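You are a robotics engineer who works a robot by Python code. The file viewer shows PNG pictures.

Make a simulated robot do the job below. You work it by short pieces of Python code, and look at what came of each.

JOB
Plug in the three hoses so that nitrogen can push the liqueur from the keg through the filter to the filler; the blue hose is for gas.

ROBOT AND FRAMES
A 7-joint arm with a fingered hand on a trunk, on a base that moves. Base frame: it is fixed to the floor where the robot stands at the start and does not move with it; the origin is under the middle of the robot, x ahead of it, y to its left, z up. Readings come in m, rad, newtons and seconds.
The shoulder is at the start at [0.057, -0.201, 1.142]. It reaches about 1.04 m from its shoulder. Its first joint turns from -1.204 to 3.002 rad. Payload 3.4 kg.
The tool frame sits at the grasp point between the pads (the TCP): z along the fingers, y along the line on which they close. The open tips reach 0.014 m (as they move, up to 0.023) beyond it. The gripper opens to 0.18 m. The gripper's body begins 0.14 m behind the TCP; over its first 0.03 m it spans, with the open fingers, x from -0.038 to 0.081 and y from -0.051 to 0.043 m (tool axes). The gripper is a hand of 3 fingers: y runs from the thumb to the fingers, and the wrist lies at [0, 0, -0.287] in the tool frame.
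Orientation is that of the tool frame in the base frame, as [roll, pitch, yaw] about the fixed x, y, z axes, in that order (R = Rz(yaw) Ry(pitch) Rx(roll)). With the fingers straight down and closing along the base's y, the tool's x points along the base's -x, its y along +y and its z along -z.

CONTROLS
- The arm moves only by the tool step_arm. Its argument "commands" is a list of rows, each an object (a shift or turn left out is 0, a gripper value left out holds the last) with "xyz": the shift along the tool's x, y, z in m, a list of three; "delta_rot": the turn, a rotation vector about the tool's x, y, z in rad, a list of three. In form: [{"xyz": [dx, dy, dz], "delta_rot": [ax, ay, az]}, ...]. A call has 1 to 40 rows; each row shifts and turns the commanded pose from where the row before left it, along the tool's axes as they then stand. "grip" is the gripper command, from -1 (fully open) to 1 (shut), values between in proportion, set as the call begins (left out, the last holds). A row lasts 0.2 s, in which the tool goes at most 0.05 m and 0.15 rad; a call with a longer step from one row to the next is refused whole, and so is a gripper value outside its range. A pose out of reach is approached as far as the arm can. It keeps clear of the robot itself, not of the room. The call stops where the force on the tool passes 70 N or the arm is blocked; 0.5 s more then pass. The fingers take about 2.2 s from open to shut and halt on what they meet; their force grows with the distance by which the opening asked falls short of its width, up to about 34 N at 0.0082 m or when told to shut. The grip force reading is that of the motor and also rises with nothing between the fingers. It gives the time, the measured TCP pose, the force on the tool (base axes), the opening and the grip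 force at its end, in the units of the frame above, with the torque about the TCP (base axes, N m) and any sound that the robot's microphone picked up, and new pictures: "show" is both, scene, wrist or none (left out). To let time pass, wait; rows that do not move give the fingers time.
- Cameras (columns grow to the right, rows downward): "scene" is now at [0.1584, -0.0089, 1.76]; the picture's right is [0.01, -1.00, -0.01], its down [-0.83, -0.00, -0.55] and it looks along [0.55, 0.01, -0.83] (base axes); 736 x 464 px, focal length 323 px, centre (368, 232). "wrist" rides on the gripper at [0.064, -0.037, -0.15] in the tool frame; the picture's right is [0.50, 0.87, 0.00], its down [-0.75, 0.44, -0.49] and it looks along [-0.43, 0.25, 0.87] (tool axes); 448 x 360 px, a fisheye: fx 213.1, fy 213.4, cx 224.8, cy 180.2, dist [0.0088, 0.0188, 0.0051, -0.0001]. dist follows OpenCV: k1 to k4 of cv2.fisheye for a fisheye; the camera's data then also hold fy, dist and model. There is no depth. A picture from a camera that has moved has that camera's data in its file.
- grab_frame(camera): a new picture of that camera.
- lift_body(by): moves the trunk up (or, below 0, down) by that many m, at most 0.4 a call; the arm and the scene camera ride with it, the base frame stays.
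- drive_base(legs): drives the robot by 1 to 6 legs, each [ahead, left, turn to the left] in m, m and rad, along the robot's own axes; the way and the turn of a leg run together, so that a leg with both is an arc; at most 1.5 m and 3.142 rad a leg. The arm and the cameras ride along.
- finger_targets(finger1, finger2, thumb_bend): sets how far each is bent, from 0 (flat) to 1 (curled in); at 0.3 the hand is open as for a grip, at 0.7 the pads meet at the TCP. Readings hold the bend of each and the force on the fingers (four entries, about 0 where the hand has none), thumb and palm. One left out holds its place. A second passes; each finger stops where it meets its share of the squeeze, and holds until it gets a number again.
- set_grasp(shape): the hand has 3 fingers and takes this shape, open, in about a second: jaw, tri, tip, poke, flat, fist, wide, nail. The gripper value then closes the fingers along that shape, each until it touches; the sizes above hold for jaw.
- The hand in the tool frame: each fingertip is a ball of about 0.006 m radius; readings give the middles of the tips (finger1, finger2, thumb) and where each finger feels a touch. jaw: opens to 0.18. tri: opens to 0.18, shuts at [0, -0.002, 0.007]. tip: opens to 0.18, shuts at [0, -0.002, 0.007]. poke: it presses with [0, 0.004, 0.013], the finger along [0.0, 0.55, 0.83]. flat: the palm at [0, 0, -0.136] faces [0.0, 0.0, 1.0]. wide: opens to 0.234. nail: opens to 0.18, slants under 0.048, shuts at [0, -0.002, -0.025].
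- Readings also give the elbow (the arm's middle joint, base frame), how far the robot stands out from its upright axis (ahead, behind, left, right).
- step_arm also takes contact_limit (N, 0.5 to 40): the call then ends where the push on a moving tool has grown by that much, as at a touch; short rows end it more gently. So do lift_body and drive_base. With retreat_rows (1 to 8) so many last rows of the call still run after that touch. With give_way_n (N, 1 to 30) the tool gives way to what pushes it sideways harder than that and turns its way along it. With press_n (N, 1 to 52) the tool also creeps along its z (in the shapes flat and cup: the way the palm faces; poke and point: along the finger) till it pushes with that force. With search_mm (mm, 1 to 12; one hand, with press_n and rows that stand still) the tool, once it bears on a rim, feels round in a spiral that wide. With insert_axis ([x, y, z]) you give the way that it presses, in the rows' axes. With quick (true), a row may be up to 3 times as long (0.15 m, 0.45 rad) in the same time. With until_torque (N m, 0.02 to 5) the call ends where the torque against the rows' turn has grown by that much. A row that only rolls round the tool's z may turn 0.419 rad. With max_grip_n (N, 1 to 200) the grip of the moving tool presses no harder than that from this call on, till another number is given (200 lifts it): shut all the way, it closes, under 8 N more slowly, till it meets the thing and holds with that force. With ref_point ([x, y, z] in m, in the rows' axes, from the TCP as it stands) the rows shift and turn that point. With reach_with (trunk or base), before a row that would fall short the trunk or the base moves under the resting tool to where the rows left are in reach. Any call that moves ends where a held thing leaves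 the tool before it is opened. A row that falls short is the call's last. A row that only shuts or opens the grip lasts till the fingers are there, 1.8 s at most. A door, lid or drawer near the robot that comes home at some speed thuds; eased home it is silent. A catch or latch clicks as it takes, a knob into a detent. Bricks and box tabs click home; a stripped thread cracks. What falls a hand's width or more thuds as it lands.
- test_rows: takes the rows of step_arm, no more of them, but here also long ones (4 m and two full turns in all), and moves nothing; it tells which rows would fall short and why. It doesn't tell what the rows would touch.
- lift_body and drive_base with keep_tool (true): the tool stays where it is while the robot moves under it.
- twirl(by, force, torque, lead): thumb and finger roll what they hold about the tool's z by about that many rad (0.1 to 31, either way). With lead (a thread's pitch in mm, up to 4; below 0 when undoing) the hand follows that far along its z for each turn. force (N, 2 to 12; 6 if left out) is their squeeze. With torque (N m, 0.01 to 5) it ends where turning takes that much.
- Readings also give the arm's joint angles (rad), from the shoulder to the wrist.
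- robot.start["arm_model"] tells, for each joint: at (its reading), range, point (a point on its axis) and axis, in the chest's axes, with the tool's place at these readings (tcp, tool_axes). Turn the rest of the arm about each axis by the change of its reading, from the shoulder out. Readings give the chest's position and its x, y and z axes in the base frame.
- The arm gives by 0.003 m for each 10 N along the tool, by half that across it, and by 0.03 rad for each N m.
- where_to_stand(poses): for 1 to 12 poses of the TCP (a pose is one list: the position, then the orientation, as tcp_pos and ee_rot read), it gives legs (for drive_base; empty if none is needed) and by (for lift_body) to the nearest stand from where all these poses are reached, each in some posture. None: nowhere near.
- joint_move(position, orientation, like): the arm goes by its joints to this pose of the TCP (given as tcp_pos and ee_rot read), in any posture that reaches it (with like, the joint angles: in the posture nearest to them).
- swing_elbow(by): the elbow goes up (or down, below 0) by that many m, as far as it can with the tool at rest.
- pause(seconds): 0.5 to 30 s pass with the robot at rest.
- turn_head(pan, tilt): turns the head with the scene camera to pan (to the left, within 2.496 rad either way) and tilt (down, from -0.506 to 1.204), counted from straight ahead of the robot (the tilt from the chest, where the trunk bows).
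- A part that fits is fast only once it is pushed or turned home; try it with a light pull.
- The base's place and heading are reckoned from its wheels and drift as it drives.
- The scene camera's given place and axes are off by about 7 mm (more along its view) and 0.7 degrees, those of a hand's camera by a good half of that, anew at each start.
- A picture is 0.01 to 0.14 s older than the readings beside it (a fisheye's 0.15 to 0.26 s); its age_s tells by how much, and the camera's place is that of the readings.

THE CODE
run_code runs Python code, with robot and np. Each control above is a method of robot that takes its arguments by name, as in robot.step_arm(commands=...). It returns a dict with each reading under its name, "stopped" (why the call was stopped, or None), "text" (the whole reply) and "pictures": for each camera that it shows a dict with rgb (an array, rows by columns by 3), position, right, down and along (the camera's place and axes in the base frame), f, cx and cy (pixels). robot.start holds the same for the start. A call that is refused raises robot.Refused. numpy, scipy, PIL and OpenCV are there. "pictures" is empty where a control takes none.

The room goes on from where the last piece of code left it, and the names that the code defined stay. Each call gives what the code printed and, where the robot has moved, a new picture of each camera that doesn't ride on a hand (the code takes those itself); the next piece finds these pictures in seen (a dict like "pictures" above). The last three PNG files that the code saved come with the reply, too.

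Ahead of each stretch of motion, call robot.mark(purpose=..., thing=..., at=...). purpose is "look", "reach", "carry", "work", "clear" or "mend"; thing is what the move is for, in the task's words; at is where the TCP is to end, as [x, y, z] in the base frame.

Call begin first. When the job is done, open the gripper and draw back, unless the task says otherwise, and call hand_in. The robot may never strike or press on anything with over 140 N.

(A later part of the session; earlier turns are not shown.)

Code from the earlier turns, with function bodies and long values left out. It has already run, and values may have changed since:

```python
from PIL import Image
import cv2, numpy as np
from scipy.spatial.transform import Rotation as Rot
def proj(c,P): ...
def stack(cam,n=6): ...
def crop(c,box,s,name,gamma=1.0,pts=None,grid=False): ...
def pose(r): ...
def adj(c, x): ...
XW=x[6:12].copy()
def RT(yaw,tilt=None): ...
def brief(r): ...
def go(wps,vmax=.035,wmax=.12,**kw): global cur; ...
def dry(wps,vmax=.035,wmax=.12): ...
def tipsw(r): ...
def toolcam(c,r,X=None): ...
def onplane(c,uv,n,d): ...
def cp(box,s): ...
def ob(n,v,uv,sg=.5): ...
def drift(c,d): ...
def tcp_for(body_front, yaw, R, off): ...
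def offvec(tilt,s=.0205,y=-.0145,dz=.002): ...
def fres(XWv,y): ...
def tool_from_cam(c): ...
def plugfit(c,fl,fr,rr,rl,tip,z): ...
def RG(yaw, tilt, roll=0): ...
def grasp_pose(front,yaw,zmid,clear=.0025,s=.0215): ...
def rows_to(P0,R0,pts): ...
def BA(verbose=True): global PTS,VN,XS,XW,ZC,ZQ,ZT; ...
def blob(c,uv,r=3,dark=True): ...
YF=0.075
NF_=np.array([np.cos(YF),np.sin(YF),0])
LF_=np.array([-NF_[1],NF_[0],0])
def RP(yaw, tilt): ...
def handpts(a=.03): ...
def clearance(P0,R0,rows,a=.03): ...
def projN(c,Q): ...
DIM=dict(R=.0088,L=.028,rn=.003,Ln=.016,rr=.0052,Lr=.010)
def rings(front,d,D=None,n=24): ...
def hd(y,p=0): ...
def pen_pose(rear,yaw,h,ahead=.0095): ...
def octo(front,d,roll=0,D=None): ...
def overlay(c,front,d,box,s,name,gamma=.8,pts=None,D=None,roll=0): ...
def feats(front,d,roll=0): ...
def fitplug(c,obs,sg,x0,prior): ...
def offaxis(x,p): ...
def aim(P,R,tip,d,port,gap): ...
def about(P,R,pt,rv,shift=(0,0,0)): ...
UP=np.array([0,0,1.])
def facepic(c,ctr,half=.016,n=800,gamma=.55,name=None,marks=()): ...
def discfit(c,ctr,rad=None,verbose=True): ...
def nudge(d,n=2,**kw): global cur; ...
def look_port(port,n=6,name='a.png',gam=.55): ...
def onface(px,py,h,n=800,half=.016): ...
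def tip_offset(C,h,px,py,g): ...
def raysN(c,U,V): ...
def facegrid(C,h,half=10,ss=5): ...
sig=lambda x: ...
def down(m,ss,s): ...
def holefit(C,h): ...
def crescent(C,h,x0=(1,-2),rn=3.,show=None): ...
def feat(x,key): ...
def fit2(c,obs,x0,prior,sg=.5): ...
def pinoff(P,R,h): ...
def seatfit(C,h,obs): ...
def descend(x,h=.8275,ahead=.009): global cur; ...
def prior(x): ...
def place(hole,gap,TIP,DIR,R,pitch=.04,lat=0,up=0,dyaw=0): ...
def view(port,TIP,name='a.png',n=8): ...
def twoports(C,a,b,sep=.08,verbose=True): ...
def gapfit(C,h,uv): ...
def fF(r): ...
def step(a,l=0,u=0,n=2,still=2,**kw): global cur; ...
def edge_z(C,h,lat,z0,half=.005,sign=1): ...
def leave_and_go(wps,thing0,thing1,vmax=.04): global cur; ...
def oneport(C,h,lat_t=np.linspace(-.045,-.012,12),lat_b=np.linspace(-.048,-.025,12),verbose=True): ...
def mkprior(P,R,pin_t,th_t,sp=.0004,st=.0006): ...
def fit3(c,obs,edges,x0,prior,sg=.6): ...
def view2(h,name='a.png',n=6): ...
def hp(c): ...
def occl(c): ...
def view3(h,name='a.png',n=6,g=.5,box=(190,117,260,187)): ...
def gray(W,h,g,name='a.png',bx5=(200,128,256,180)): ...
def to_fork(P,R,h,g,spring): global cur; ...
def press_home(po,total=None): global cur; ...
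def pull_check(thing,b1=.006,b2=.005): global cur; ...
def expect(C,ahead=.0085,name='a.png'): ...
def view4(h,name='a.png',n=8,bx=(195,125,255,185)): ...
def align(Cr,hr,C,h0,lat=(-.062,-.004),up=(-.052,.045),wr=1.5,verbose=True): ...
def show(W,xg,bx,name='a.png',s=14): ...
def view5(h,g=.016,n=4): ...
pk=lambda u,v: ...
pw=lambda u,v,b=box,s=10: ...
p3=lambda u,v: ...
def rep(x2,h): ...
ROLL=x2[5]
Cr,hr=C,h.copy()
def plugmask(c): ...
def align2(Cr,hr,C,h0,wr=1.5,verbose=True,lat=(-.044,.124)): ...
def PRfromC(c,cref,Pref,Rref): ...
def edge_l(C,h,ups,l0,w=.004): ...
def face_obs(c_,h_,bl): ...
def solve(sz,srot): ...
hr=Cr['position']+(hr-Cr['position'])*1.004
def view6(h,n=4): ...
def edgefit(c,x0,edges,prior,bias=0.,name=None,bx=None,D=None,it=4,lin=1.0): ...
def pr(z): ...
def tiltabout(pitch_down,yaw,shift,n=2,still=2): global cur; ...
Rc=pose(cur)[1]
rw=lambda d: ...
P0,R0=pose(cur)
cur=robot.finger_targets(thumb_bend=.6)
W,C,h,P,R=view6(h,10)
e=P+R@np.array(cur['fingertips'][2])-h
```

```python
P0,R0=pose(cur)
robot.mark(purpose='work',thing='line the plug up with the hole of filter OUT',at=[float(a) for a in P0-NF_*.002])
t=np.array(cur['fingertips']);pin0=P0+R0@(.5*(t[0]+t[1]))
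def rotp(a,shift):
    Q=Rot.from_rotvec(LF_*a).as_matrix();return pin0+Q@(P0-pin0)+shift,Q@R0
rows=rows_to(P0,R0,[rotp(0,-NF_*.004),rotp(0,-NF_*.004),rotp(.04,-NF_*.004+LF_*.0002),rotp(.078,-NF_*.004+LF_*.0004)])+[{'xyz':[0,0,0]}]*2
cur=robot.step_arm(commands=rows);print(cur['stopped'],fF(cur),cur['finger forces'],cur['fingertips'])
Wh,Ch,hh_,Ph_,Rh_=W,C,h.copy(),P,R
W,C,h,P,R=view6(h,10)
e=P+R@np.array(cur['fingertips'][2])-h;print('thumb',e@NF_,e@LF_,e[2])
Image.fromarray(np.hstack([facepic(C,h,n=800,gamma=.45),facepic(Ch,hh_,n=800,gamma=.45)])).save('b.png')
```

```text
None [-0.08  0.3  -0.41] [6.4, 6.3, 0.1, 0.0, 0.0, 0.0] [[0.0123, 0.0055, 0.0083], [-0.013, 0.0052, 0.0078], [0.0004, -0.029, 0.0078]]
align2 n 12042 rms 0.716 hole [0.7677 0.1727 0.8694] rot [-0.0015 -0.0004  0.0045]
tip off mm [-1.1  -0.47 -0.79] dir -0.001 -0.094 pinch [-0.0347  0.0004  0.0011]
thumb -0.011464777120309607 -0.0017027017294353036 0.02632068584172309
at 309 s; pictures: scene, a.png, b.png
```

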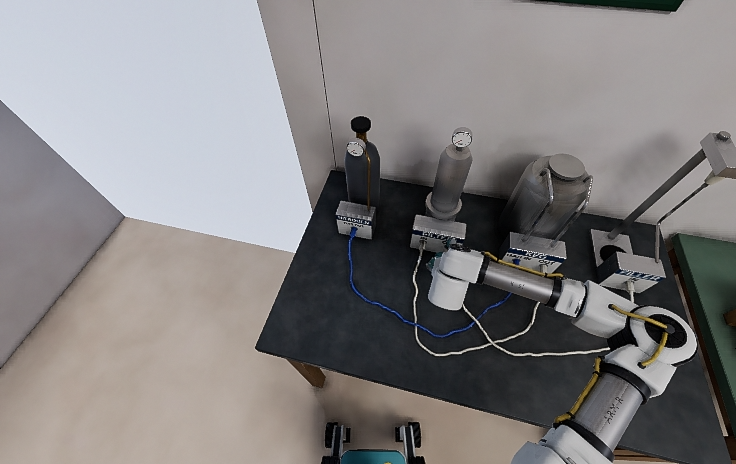

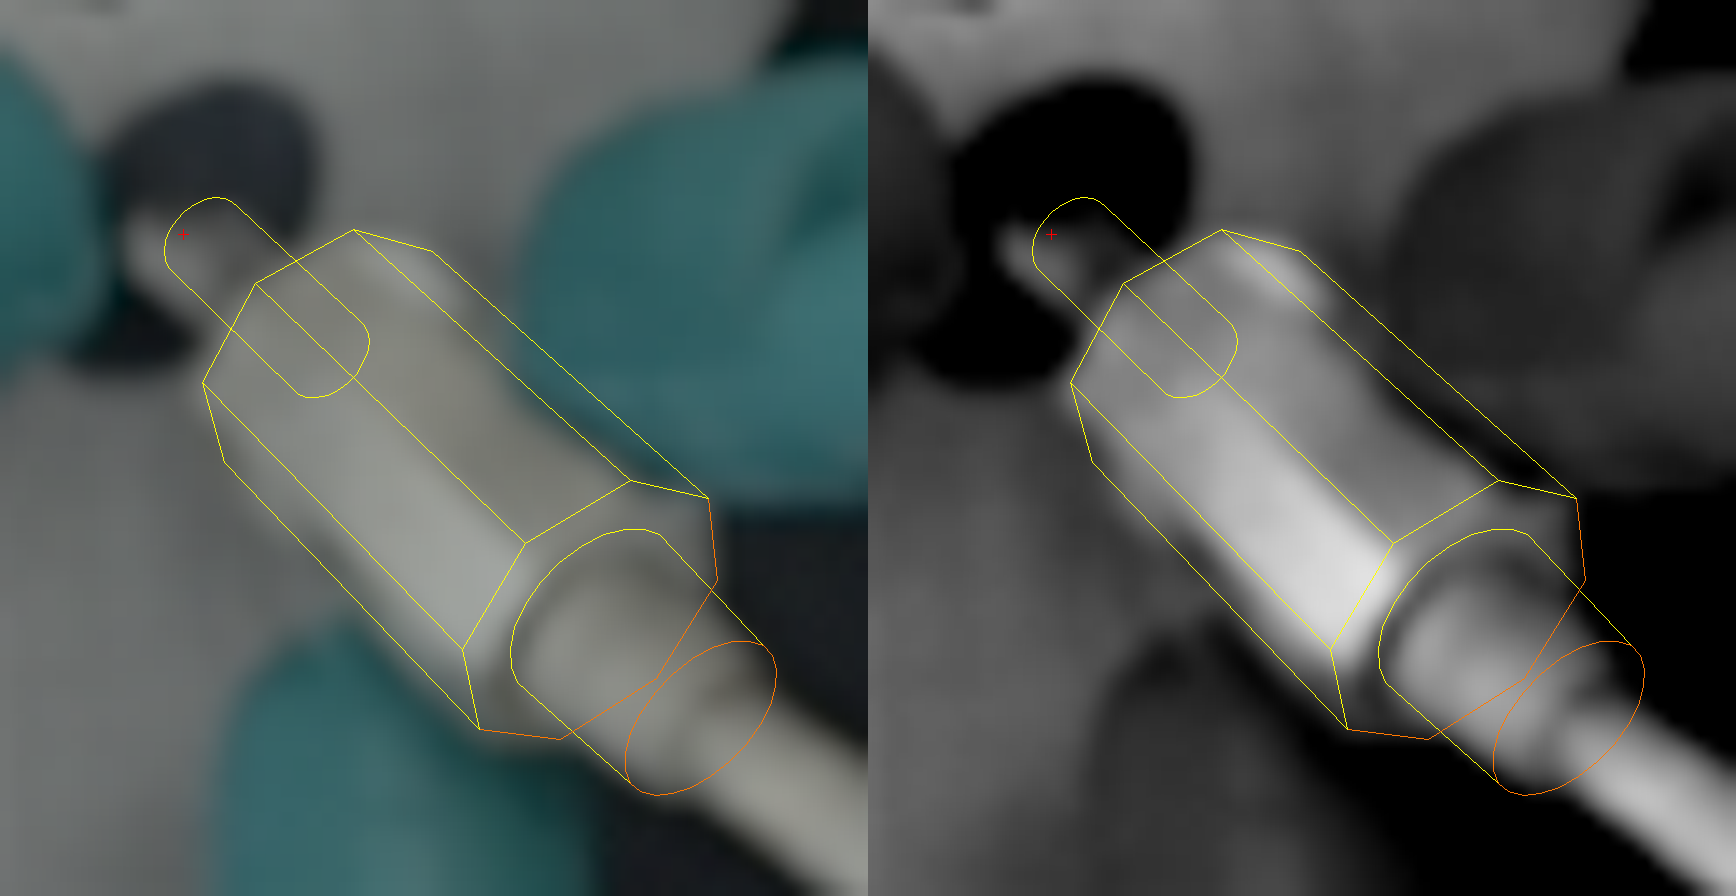

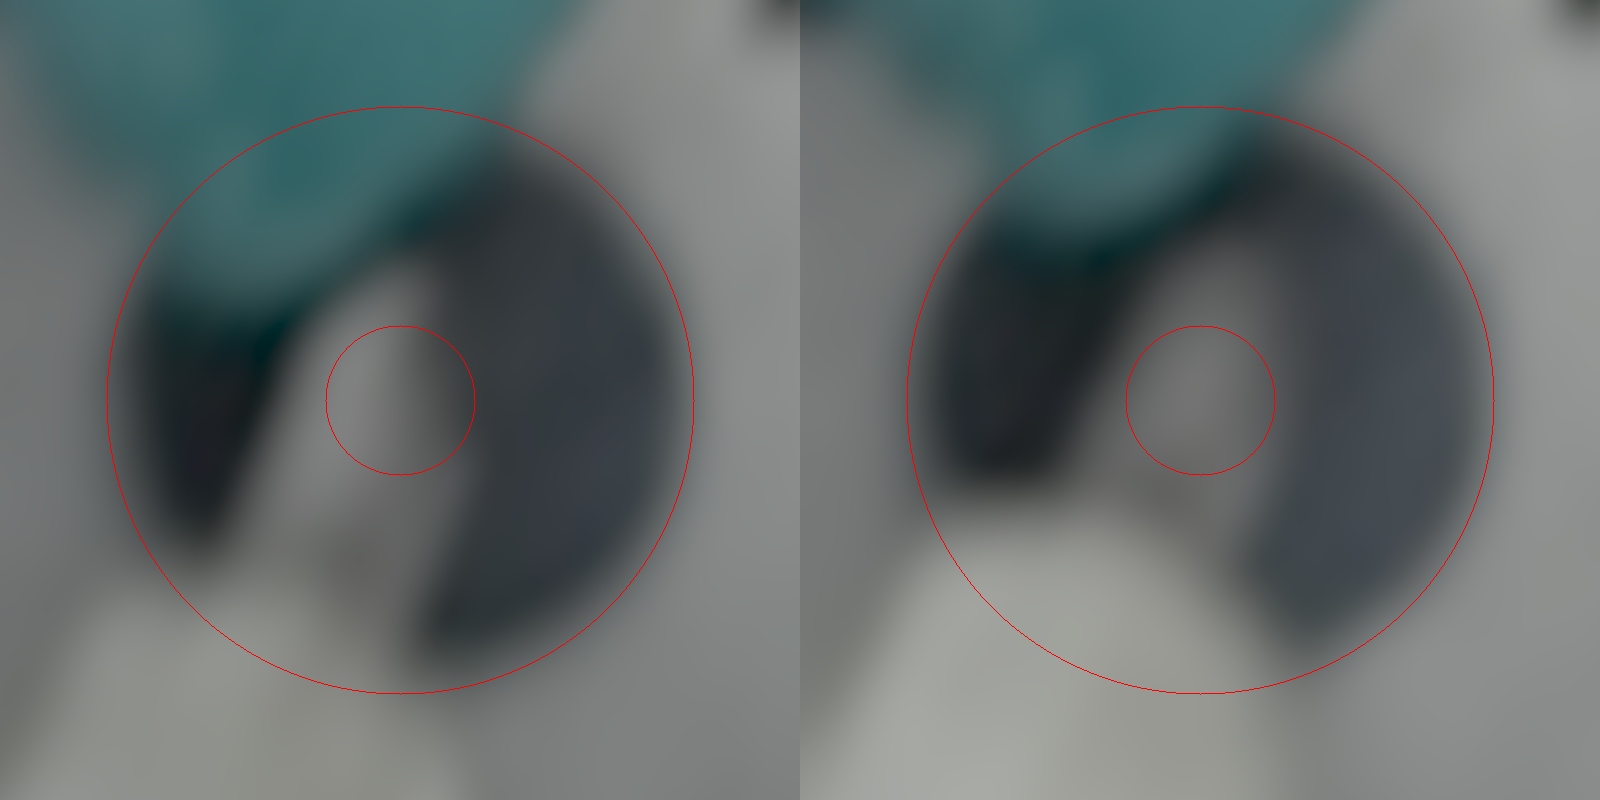

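```python
cur=robot.finger_targets(thumb_bend=.66)
P0,R0=pose(cur)
robot.mark(purpose='work',thing='push the plug of the white hose into filter OUT',at=[float(a) for a in P0+NF_*.004])
Rc=pose(cur)[1];rw=lambda d:{'xyz':[float(v) for v in Rc.T@d]}
cur=robot.step_arm(commands=[rw(LF_*.0005-UP*.0005),rw(0*UP),rw(NF_*.001+LF_*.0001),rw(NF_*.001+LF_*.0001),rw(NF_*.0015),rw(0*UP),rw(0*UP)]);print(cur['stopped'],fF(cur),cur['finger forces'],cur['fingertips'])
W,C,h,P,R=view6(h,6)
```

```text
None [-3.96 -0.32 -0.95] [7.1, 7.0, 0.1, 0.0, 0.2, 0.0] [[0.013, 0.0053, 0.0085], [-0.0126, 0.0059, 0.0077], [0.0, -0.0161, 0.0073]]
align2 n 11979 rms 0.72 hole [0.7697 0.173  0.8706] rot [-0.0017  0.0001  0.0046]
tip off mm [ 0.72  0.05 -1.3 ] dir -0.0 -0.096 pinch [-0.0331  0.0004  0.0004]
at 311 s; pictures: scene, a.png
```

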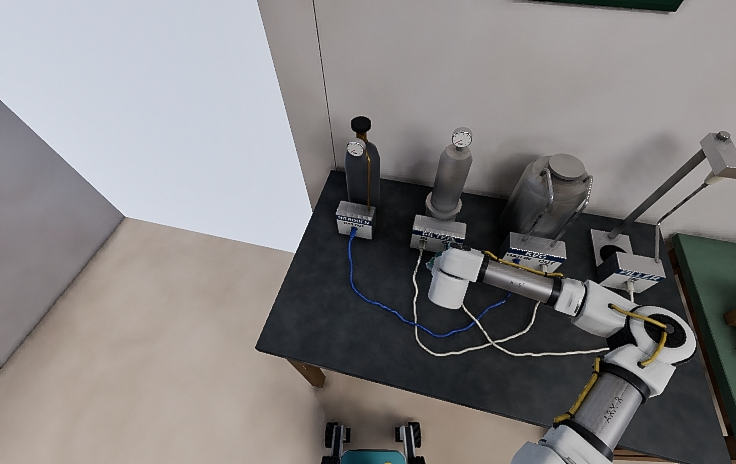

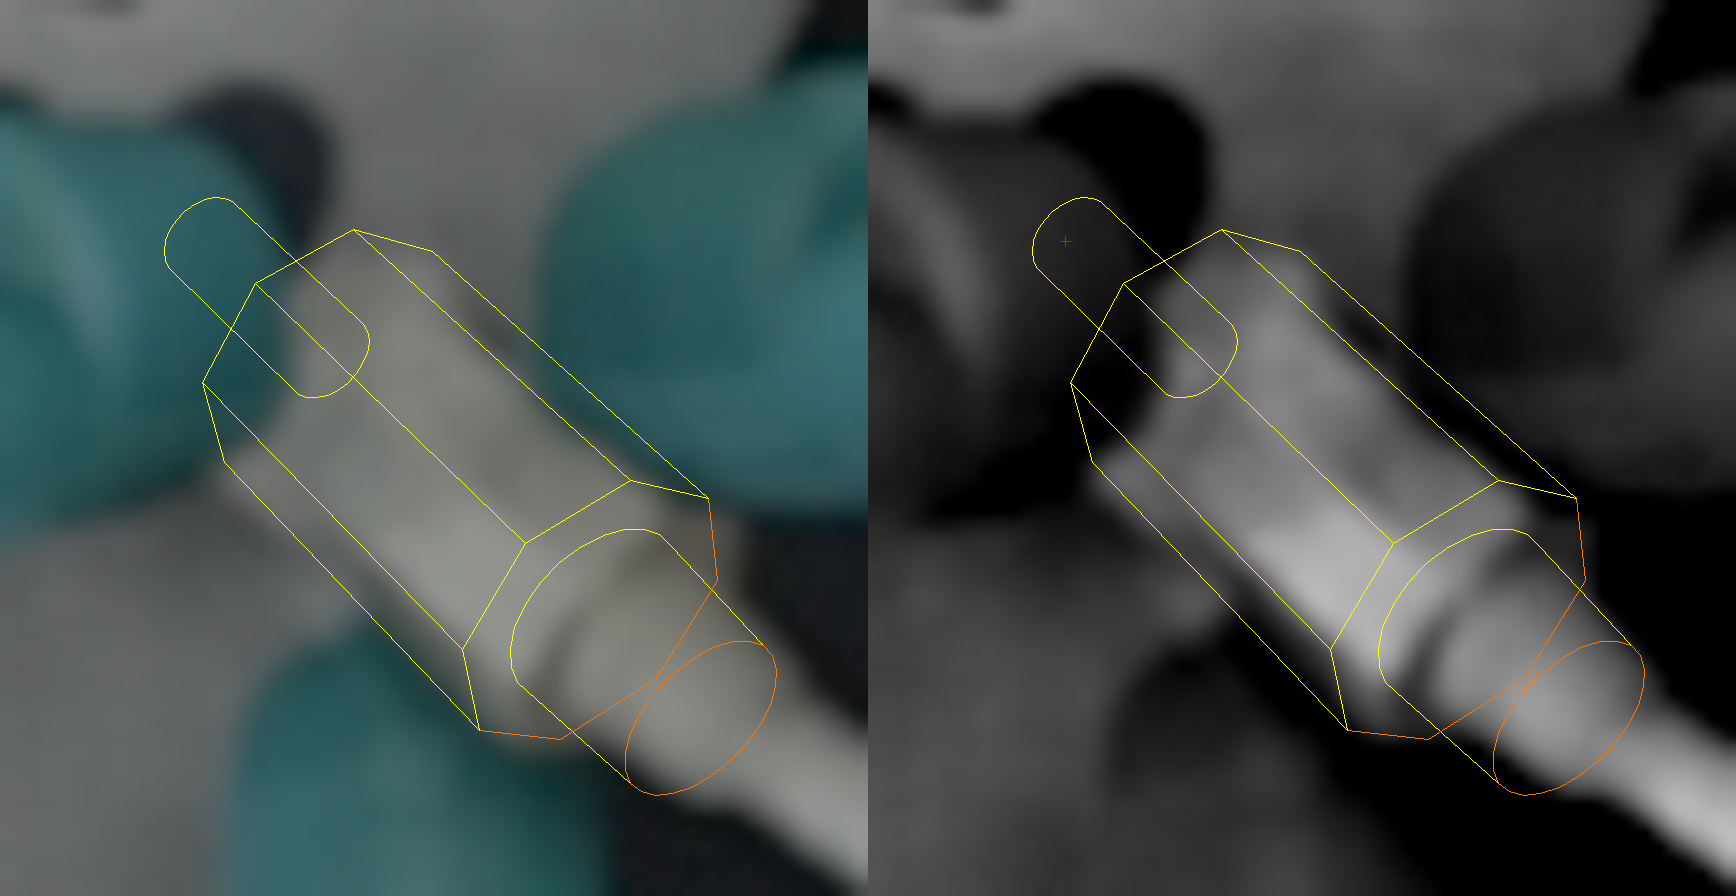

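```python
P0,R0=pose(cur)
robot.mark(purpose='look',thing='nipple of the plug and the hole of filter OUT',at=[float(a) for a in P0])
W2h,C2h=W,C
cur=robot.finger_targets(thumb_bend=.605);print(fF(cur),cur['finger forces'],cur['fingertips'])
W,C,h,P,R=view6(h,12)
e=P+R@np.array(cur['fingertips'][2])-h;print('thumb',e@NF_,e@LF_,e[2])
Image.fromarray(np.hstack([facepic(C,h,n=800,gamma=.45),facepic(Ch,hh_,n=800,gamma=.45)])).save('b.png')
```

```text
[-4.44 -0.04 -0.7 ] [7.1, 7.0, 0.0, 0.1, 0.0, 0.0] [[0.013, 0.0053, 0.0085], [-0.0126, 0.0059, 0.0077], [-0.0003, -0.0288, 0.0084]]
align2 n 11593 rms 0.722 hole [0.7696 0.173  0.8706] rot [-0.0019 -0.0003  0.0046]
tip off mm [ 0.86  0.02 -1.36] dir -0.0 -0.097 pinch [-0.0329  0.0004  0.0004]
thumb -0.009104601587960635 -0.0005581341774338923 0.02521640270463832
at 312 s; pictures: scene, a.png, b.png
```

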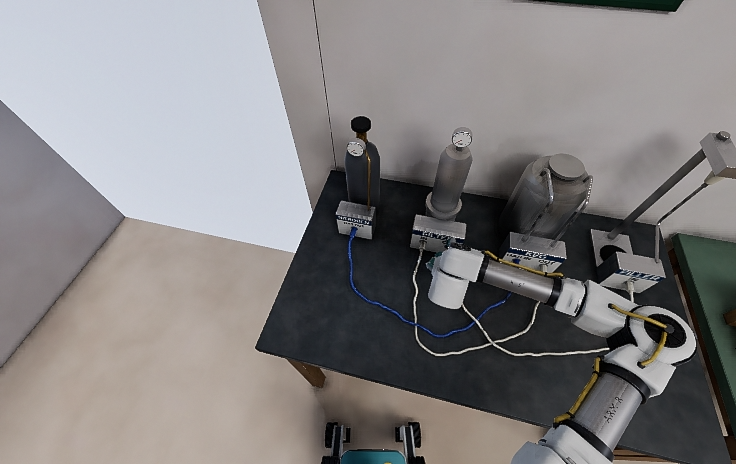

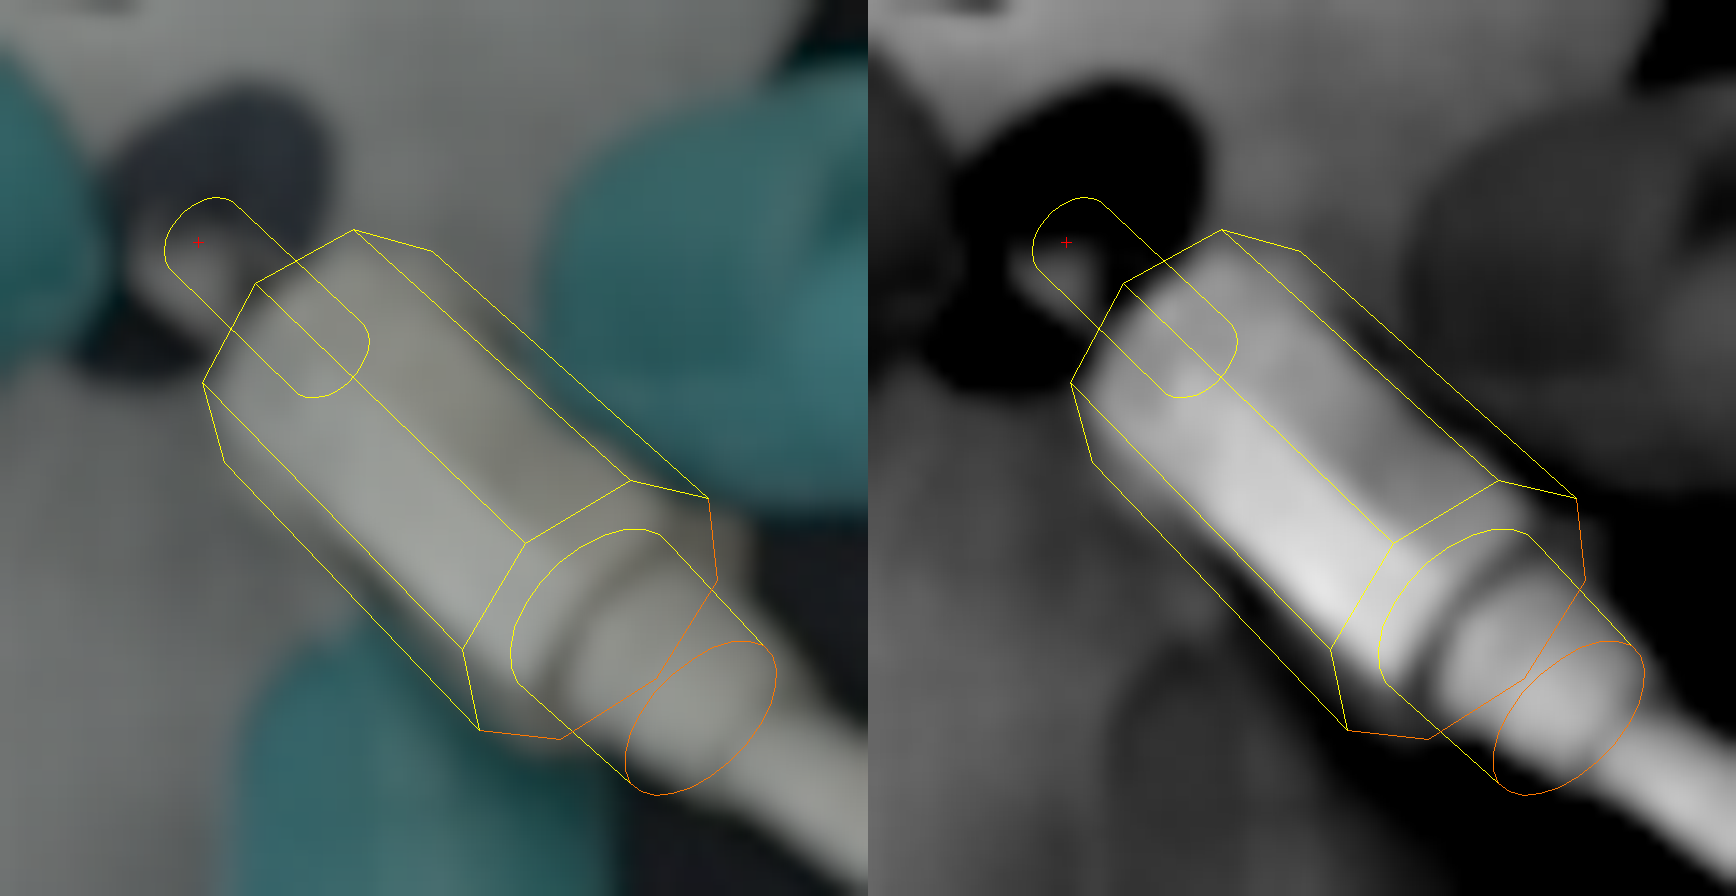

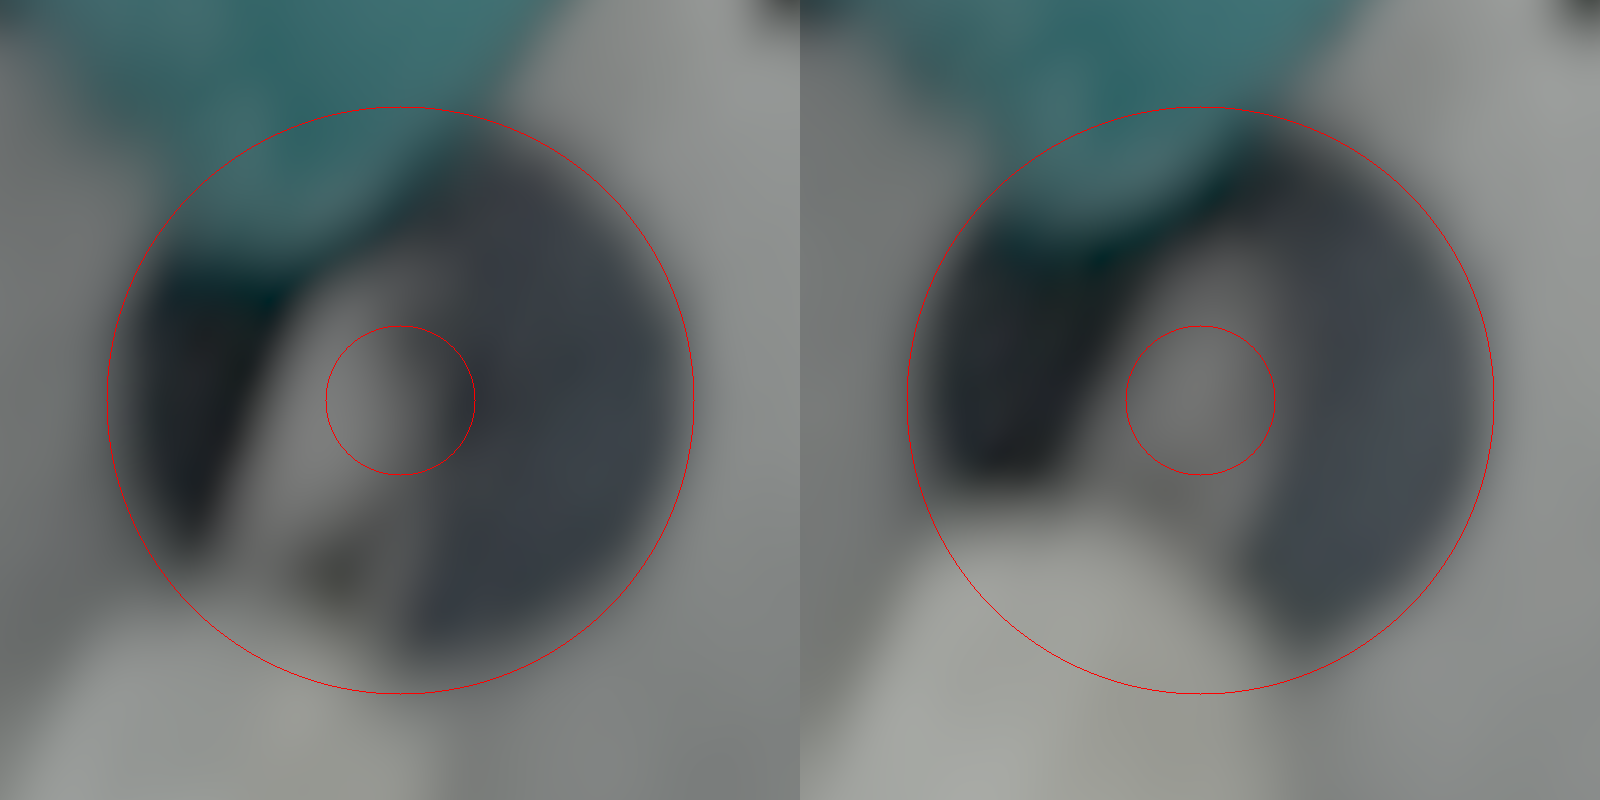

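```python
W4h,C4h,h4h,P4h,R4h=W,C,h.copy(),P,R
tp=h-LF_*.00045+UP*.00335+NF_*.0008;TIP=R.T@(tp-P);DIR=R.T@hd(YF-.02,.1);DIM['Ln']=.017
P0,R0=pose(cur)
robot.mark(purpose='work',thing='line the plug up with the hole of filter OUT',at=[float(a) for a in P0-NF_*.002])
cur=robot.finger_targets(thumb_bend=.663);print(fF(cur),cur['finger forces'],cur['fingertips'])
Wq=stack('wrist',4)
P0,R0=pose(cur);t=np.array(cur['fingertips']);pin0=P0+R0@(.5*(t[0]+t[1]))
rows=rows_to(P0,R0,[rotp(0,-NF_*.0045),rotp(0,-NF_*.0045),rotp(.055,-NF_*.0045+LF_*.0001),rotp(.11,-NF_*.0045+LF_*.0002)])+[{'xyz':[0,0,0]}]*2
cur=robot.step_arm(commands=rows);print(cur['stopped'],fF(cur),cur['finger forces'],cur['fingertips'])
W,C,h,P,R=view6(h,8)
bq=(194,122,256,186)
Image.fromarray(np.hstack([overlay(c_,P_+R_@(TIP-DIM['Ln']*DIR),R_@DIR,np.array(bq),14,None,.55,roll=ROLL) for c_,P_,R_ in((adj(Wq,XW),*tool_from_cam(Wq)),(C,P,R))])).save('b.png')
```

```text
[-4.51 -0.09 -0.69] [7.1, 7.0, 0.1, 0.0, 0.3, 0.1] [[0.013, 0.0053, 0.0085], [-0.0126, 0.0059, 0.0077], [-0.0002, -0.016, 0.0081]]
None [-0.07 -0.03 -0.02] [6.2, 6.0, 0.0, 0.0, 0.3, 0.1] [[0.0119, 0.005, 0.0083], [-0.0133, 0.0044, 0.0078], [-0.0002, -0.016, 0.0081]]
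align2 n 13669 rms 0.821 hole [0.7688 0.1734 0.8708] rot [0.0005 0.0032 0.0039]
tip off mm [-1.91 -0.5  -0.34] dir -0.02 -0.007 pinch [-0.035   0.0012  0.0009]
at 315 s; pictures: scene, a.png, b.png
```

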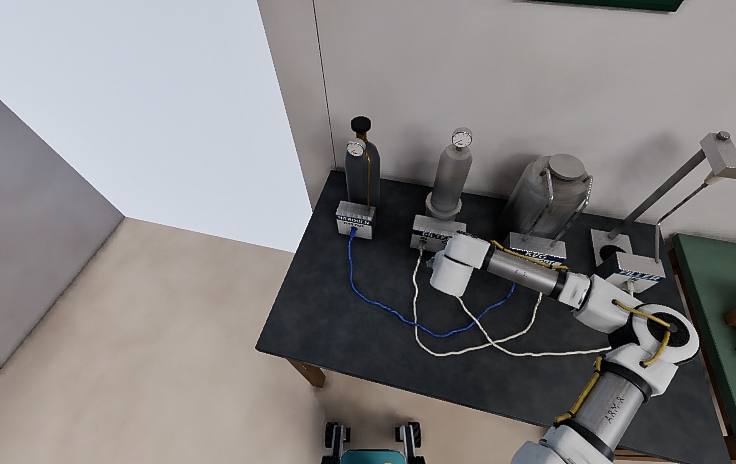

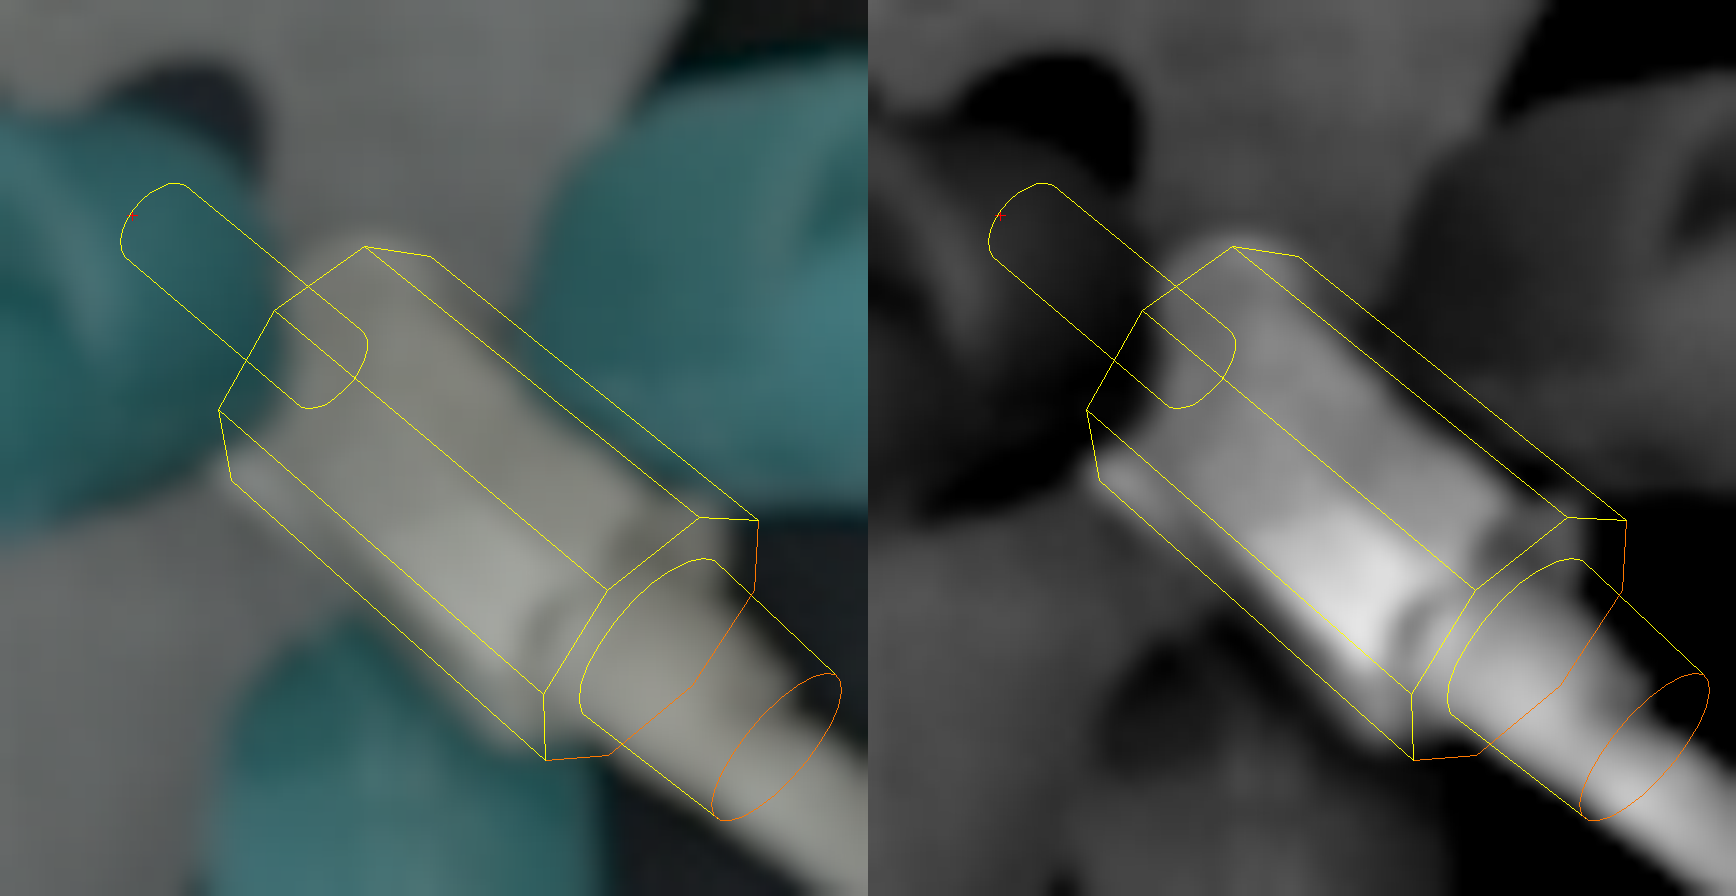

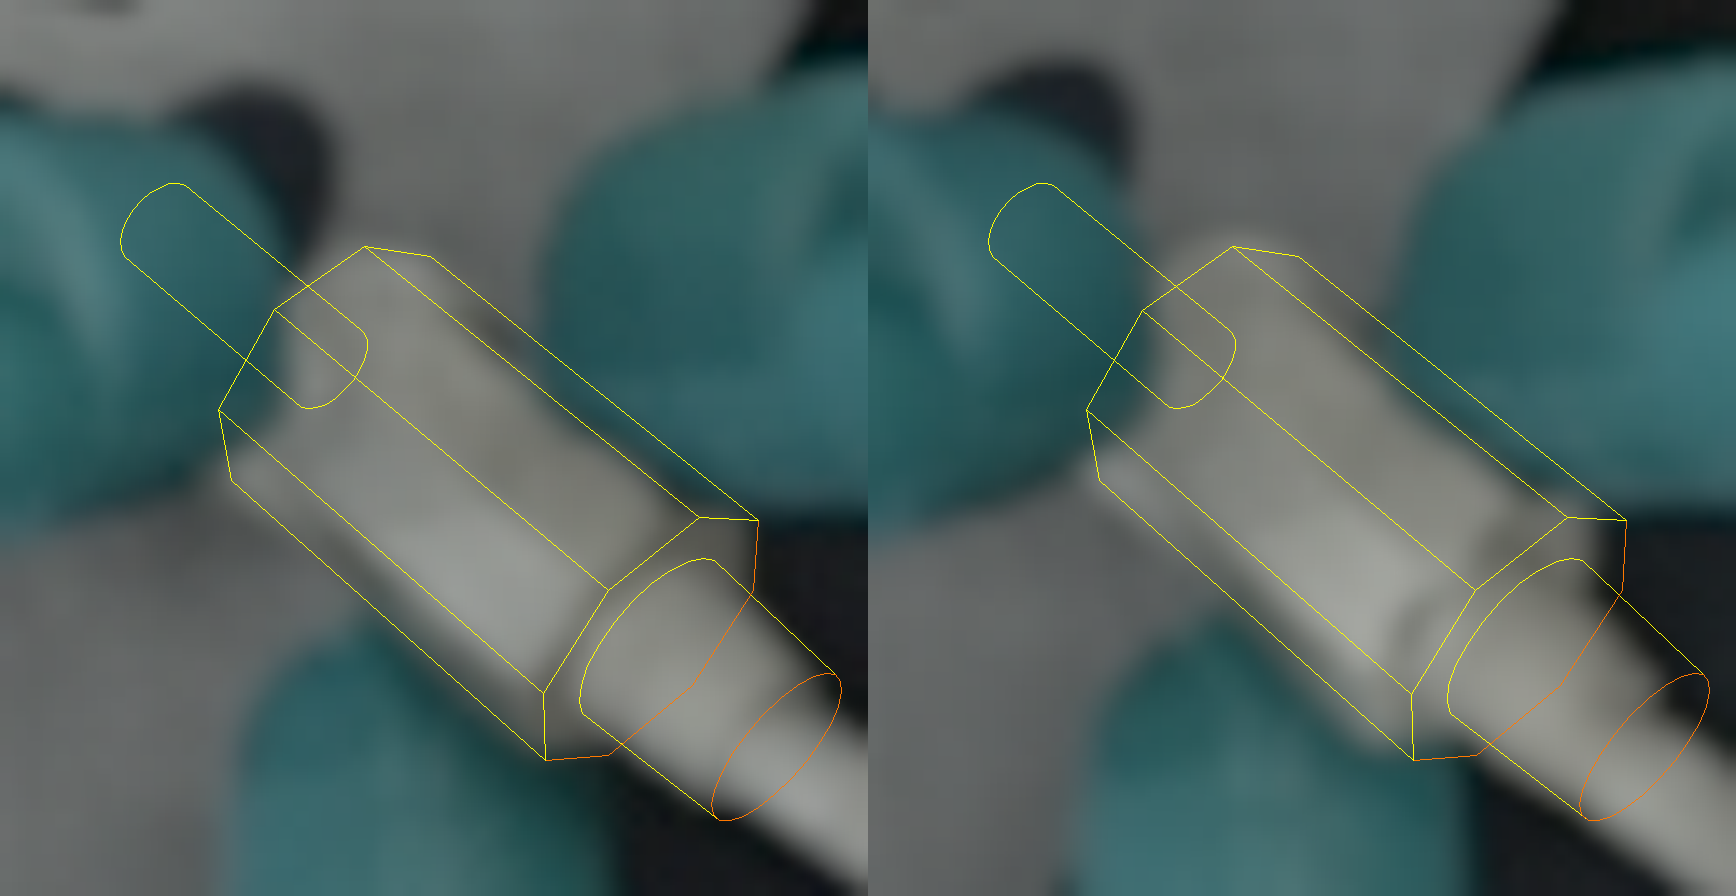

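```python
TIPold=R4h.T@(h4h+NF_*.00086+LF_*.00002-UP*.00136-P4h)
e=P+R@TIPold-h;print('old model',e@NF_,e@LF_,e[2])
TIP=TIPold+R.T@(UP*.003-LF_*.0002);DIR=R.T@hd(YF-.02,-.06);DIM['Ln']=.016
P0,R0=pose(cur);t=np.array(cur['fingertips']);pin0=P0+R0@(.5*(t[0]+t[1]))
robot.mark(purpose='work',thing='push the plug of the white hose into filter OUT',at=[float(a) for a in P0+NF_*.004])
rows=rows_to(P0,R0,[rotp(-.036,LF_*.0002),rotp(-.036,LF_*.0002)]+[rotp(-.036,LF_*.0002+NF_*a_) for a_ in(.0012,.0024,.0036,.0045)])+[{'xyz':[0,0,0]}]*2
cur=robot.step_arm(commands=rows);print(cur['stopped'],fF(cur),cur['finger forces'],cur['fingertips'])
W,C,h,P,R=view6(h,8)
```

```text
old model -0.0023546683399981233 -1.3205857866023969e-05 -0.005030668004887717
None [-0.24 -0.61 -0.3 ] [6.3, 6.0, 0.1, 0.0, 0.3, 0.1] [[0.0119, 0.005, 0.0083], [-0.0133, 0.0044, 0.0078], [-0.0002, -0.016, 0.0081]]
align2 n 12036 rms 0.759 hole [0.7705 0.1719 0.8702] rot [-0.0005 -0.0005  0.0038]
tip off mm [ 1.01  0.59 -0.46] dir -0.021 -0.026 pinch [-0.0318  0.002   0.0014]
at 316 s; pictures: scene, a.png
```

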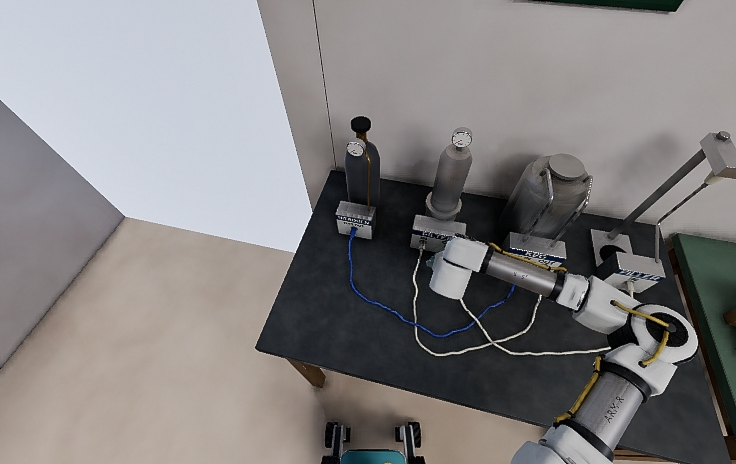

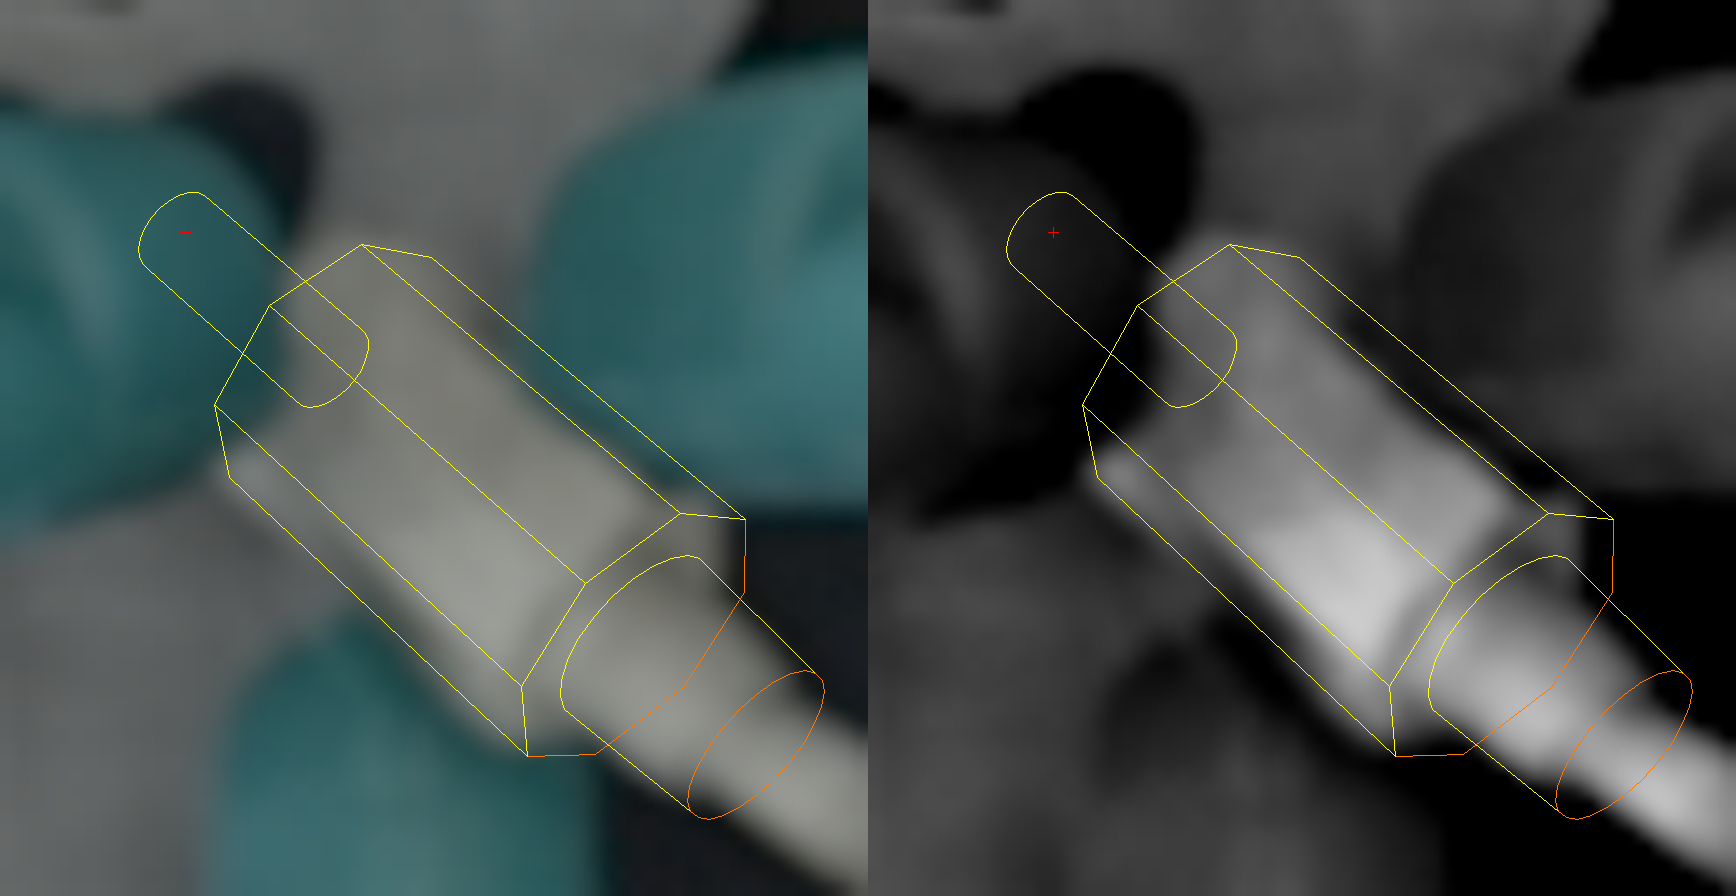

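```python
step(.0075,-.0013,.0004,n=4,still=2,contact_limit=7)
W=stack('wrist',5);C=adj(W,XW);P,R=tool_from_cam(W);C['_PR']=(P,R);h=align2(Cr,hr,C,h);print(pinoff(P,R,h),cur['fingertips'])
e=P+R@np.array(cur['fingertips'][2])-h;print('thumb',e@NF_,e@LF_,e[2])
gray(W,h,.009,bx5=(194,122,256,186))
```

```text
None F [-2.86  0.06 -0.55] fing [6.9, 7.0, 0.1, 0.0, 0.0, 0.0] heard None
align2 n 11749 rms 0.815 hole [0.7696 0.1723 0.8705] rot [-0.0005 -0.0005  0.0042]
[-0.0264  0.0003  0.0006] [[0.0124, 0.0059, 0.0083], [-0.0116, 0.0062, 0.0082], [-0.0002, -0.016, 0.0081]]
thumb -0.010172729437647868 -8.872332903537293e-06 0.015532644150532682
at 318 s; pictures: scene, a.png
```

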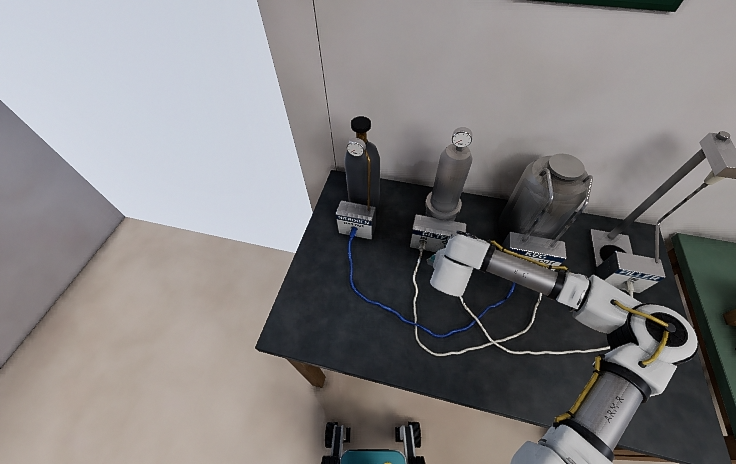

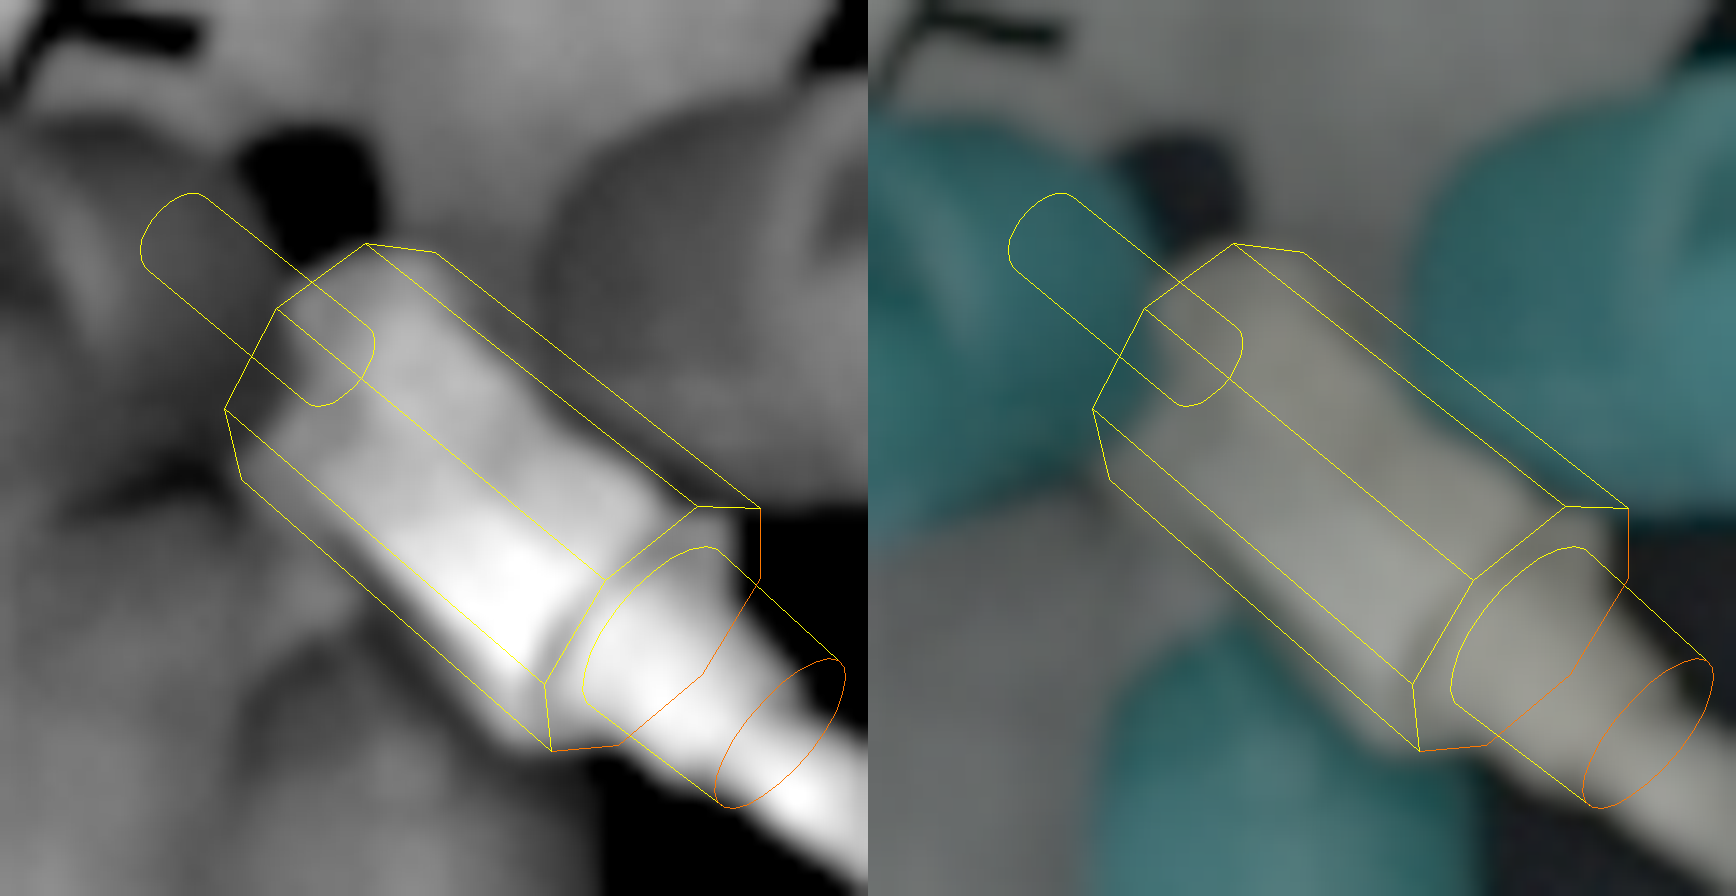

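```python
tiltabout(-.07,0,NF_*.002-UP*.0008,still=2)
W=stack('wrist',5);C=adj(W,XW);P,R=tool_from_cam(W);C['_PR']=(P,R);h=align2(Cr,hr,C,h);print(pinoff(P,R,h),cur['fingertips'])
e=P+R@np.array(cur['fingertips'][2])-h;print('thumb',e@NF_,e@LF_,e[2])
gray(W,h,.007,bx5=(194,122,256,186))
```

```text
None [-3.24  0.22 -0.67] [6.7, 7.3, 0.1, 0.0, 0.0, 0.0] [[0.0124, 0.0059, 0.0083], [-0.0125, 0.0059, 0.0087], [-0.0002, -0.016, 0.0081]]
align2 n 10635 rms 0.72 hole [0.7691 0.1714 0.8707] rot [-0.0007  0.0001  0.0037]
[-0.0237  0.0006 -0.0001] [[0.0124, 0.0059, 0.0083], [-0.0125, 0.0059, 0.0087], [-0.0002, -0.016, 0.0081]]
thumb -0.008916618923623342 -0.00016392370344480437 0.016047614469942184
at 319 s; pictures: scene, a.png
```

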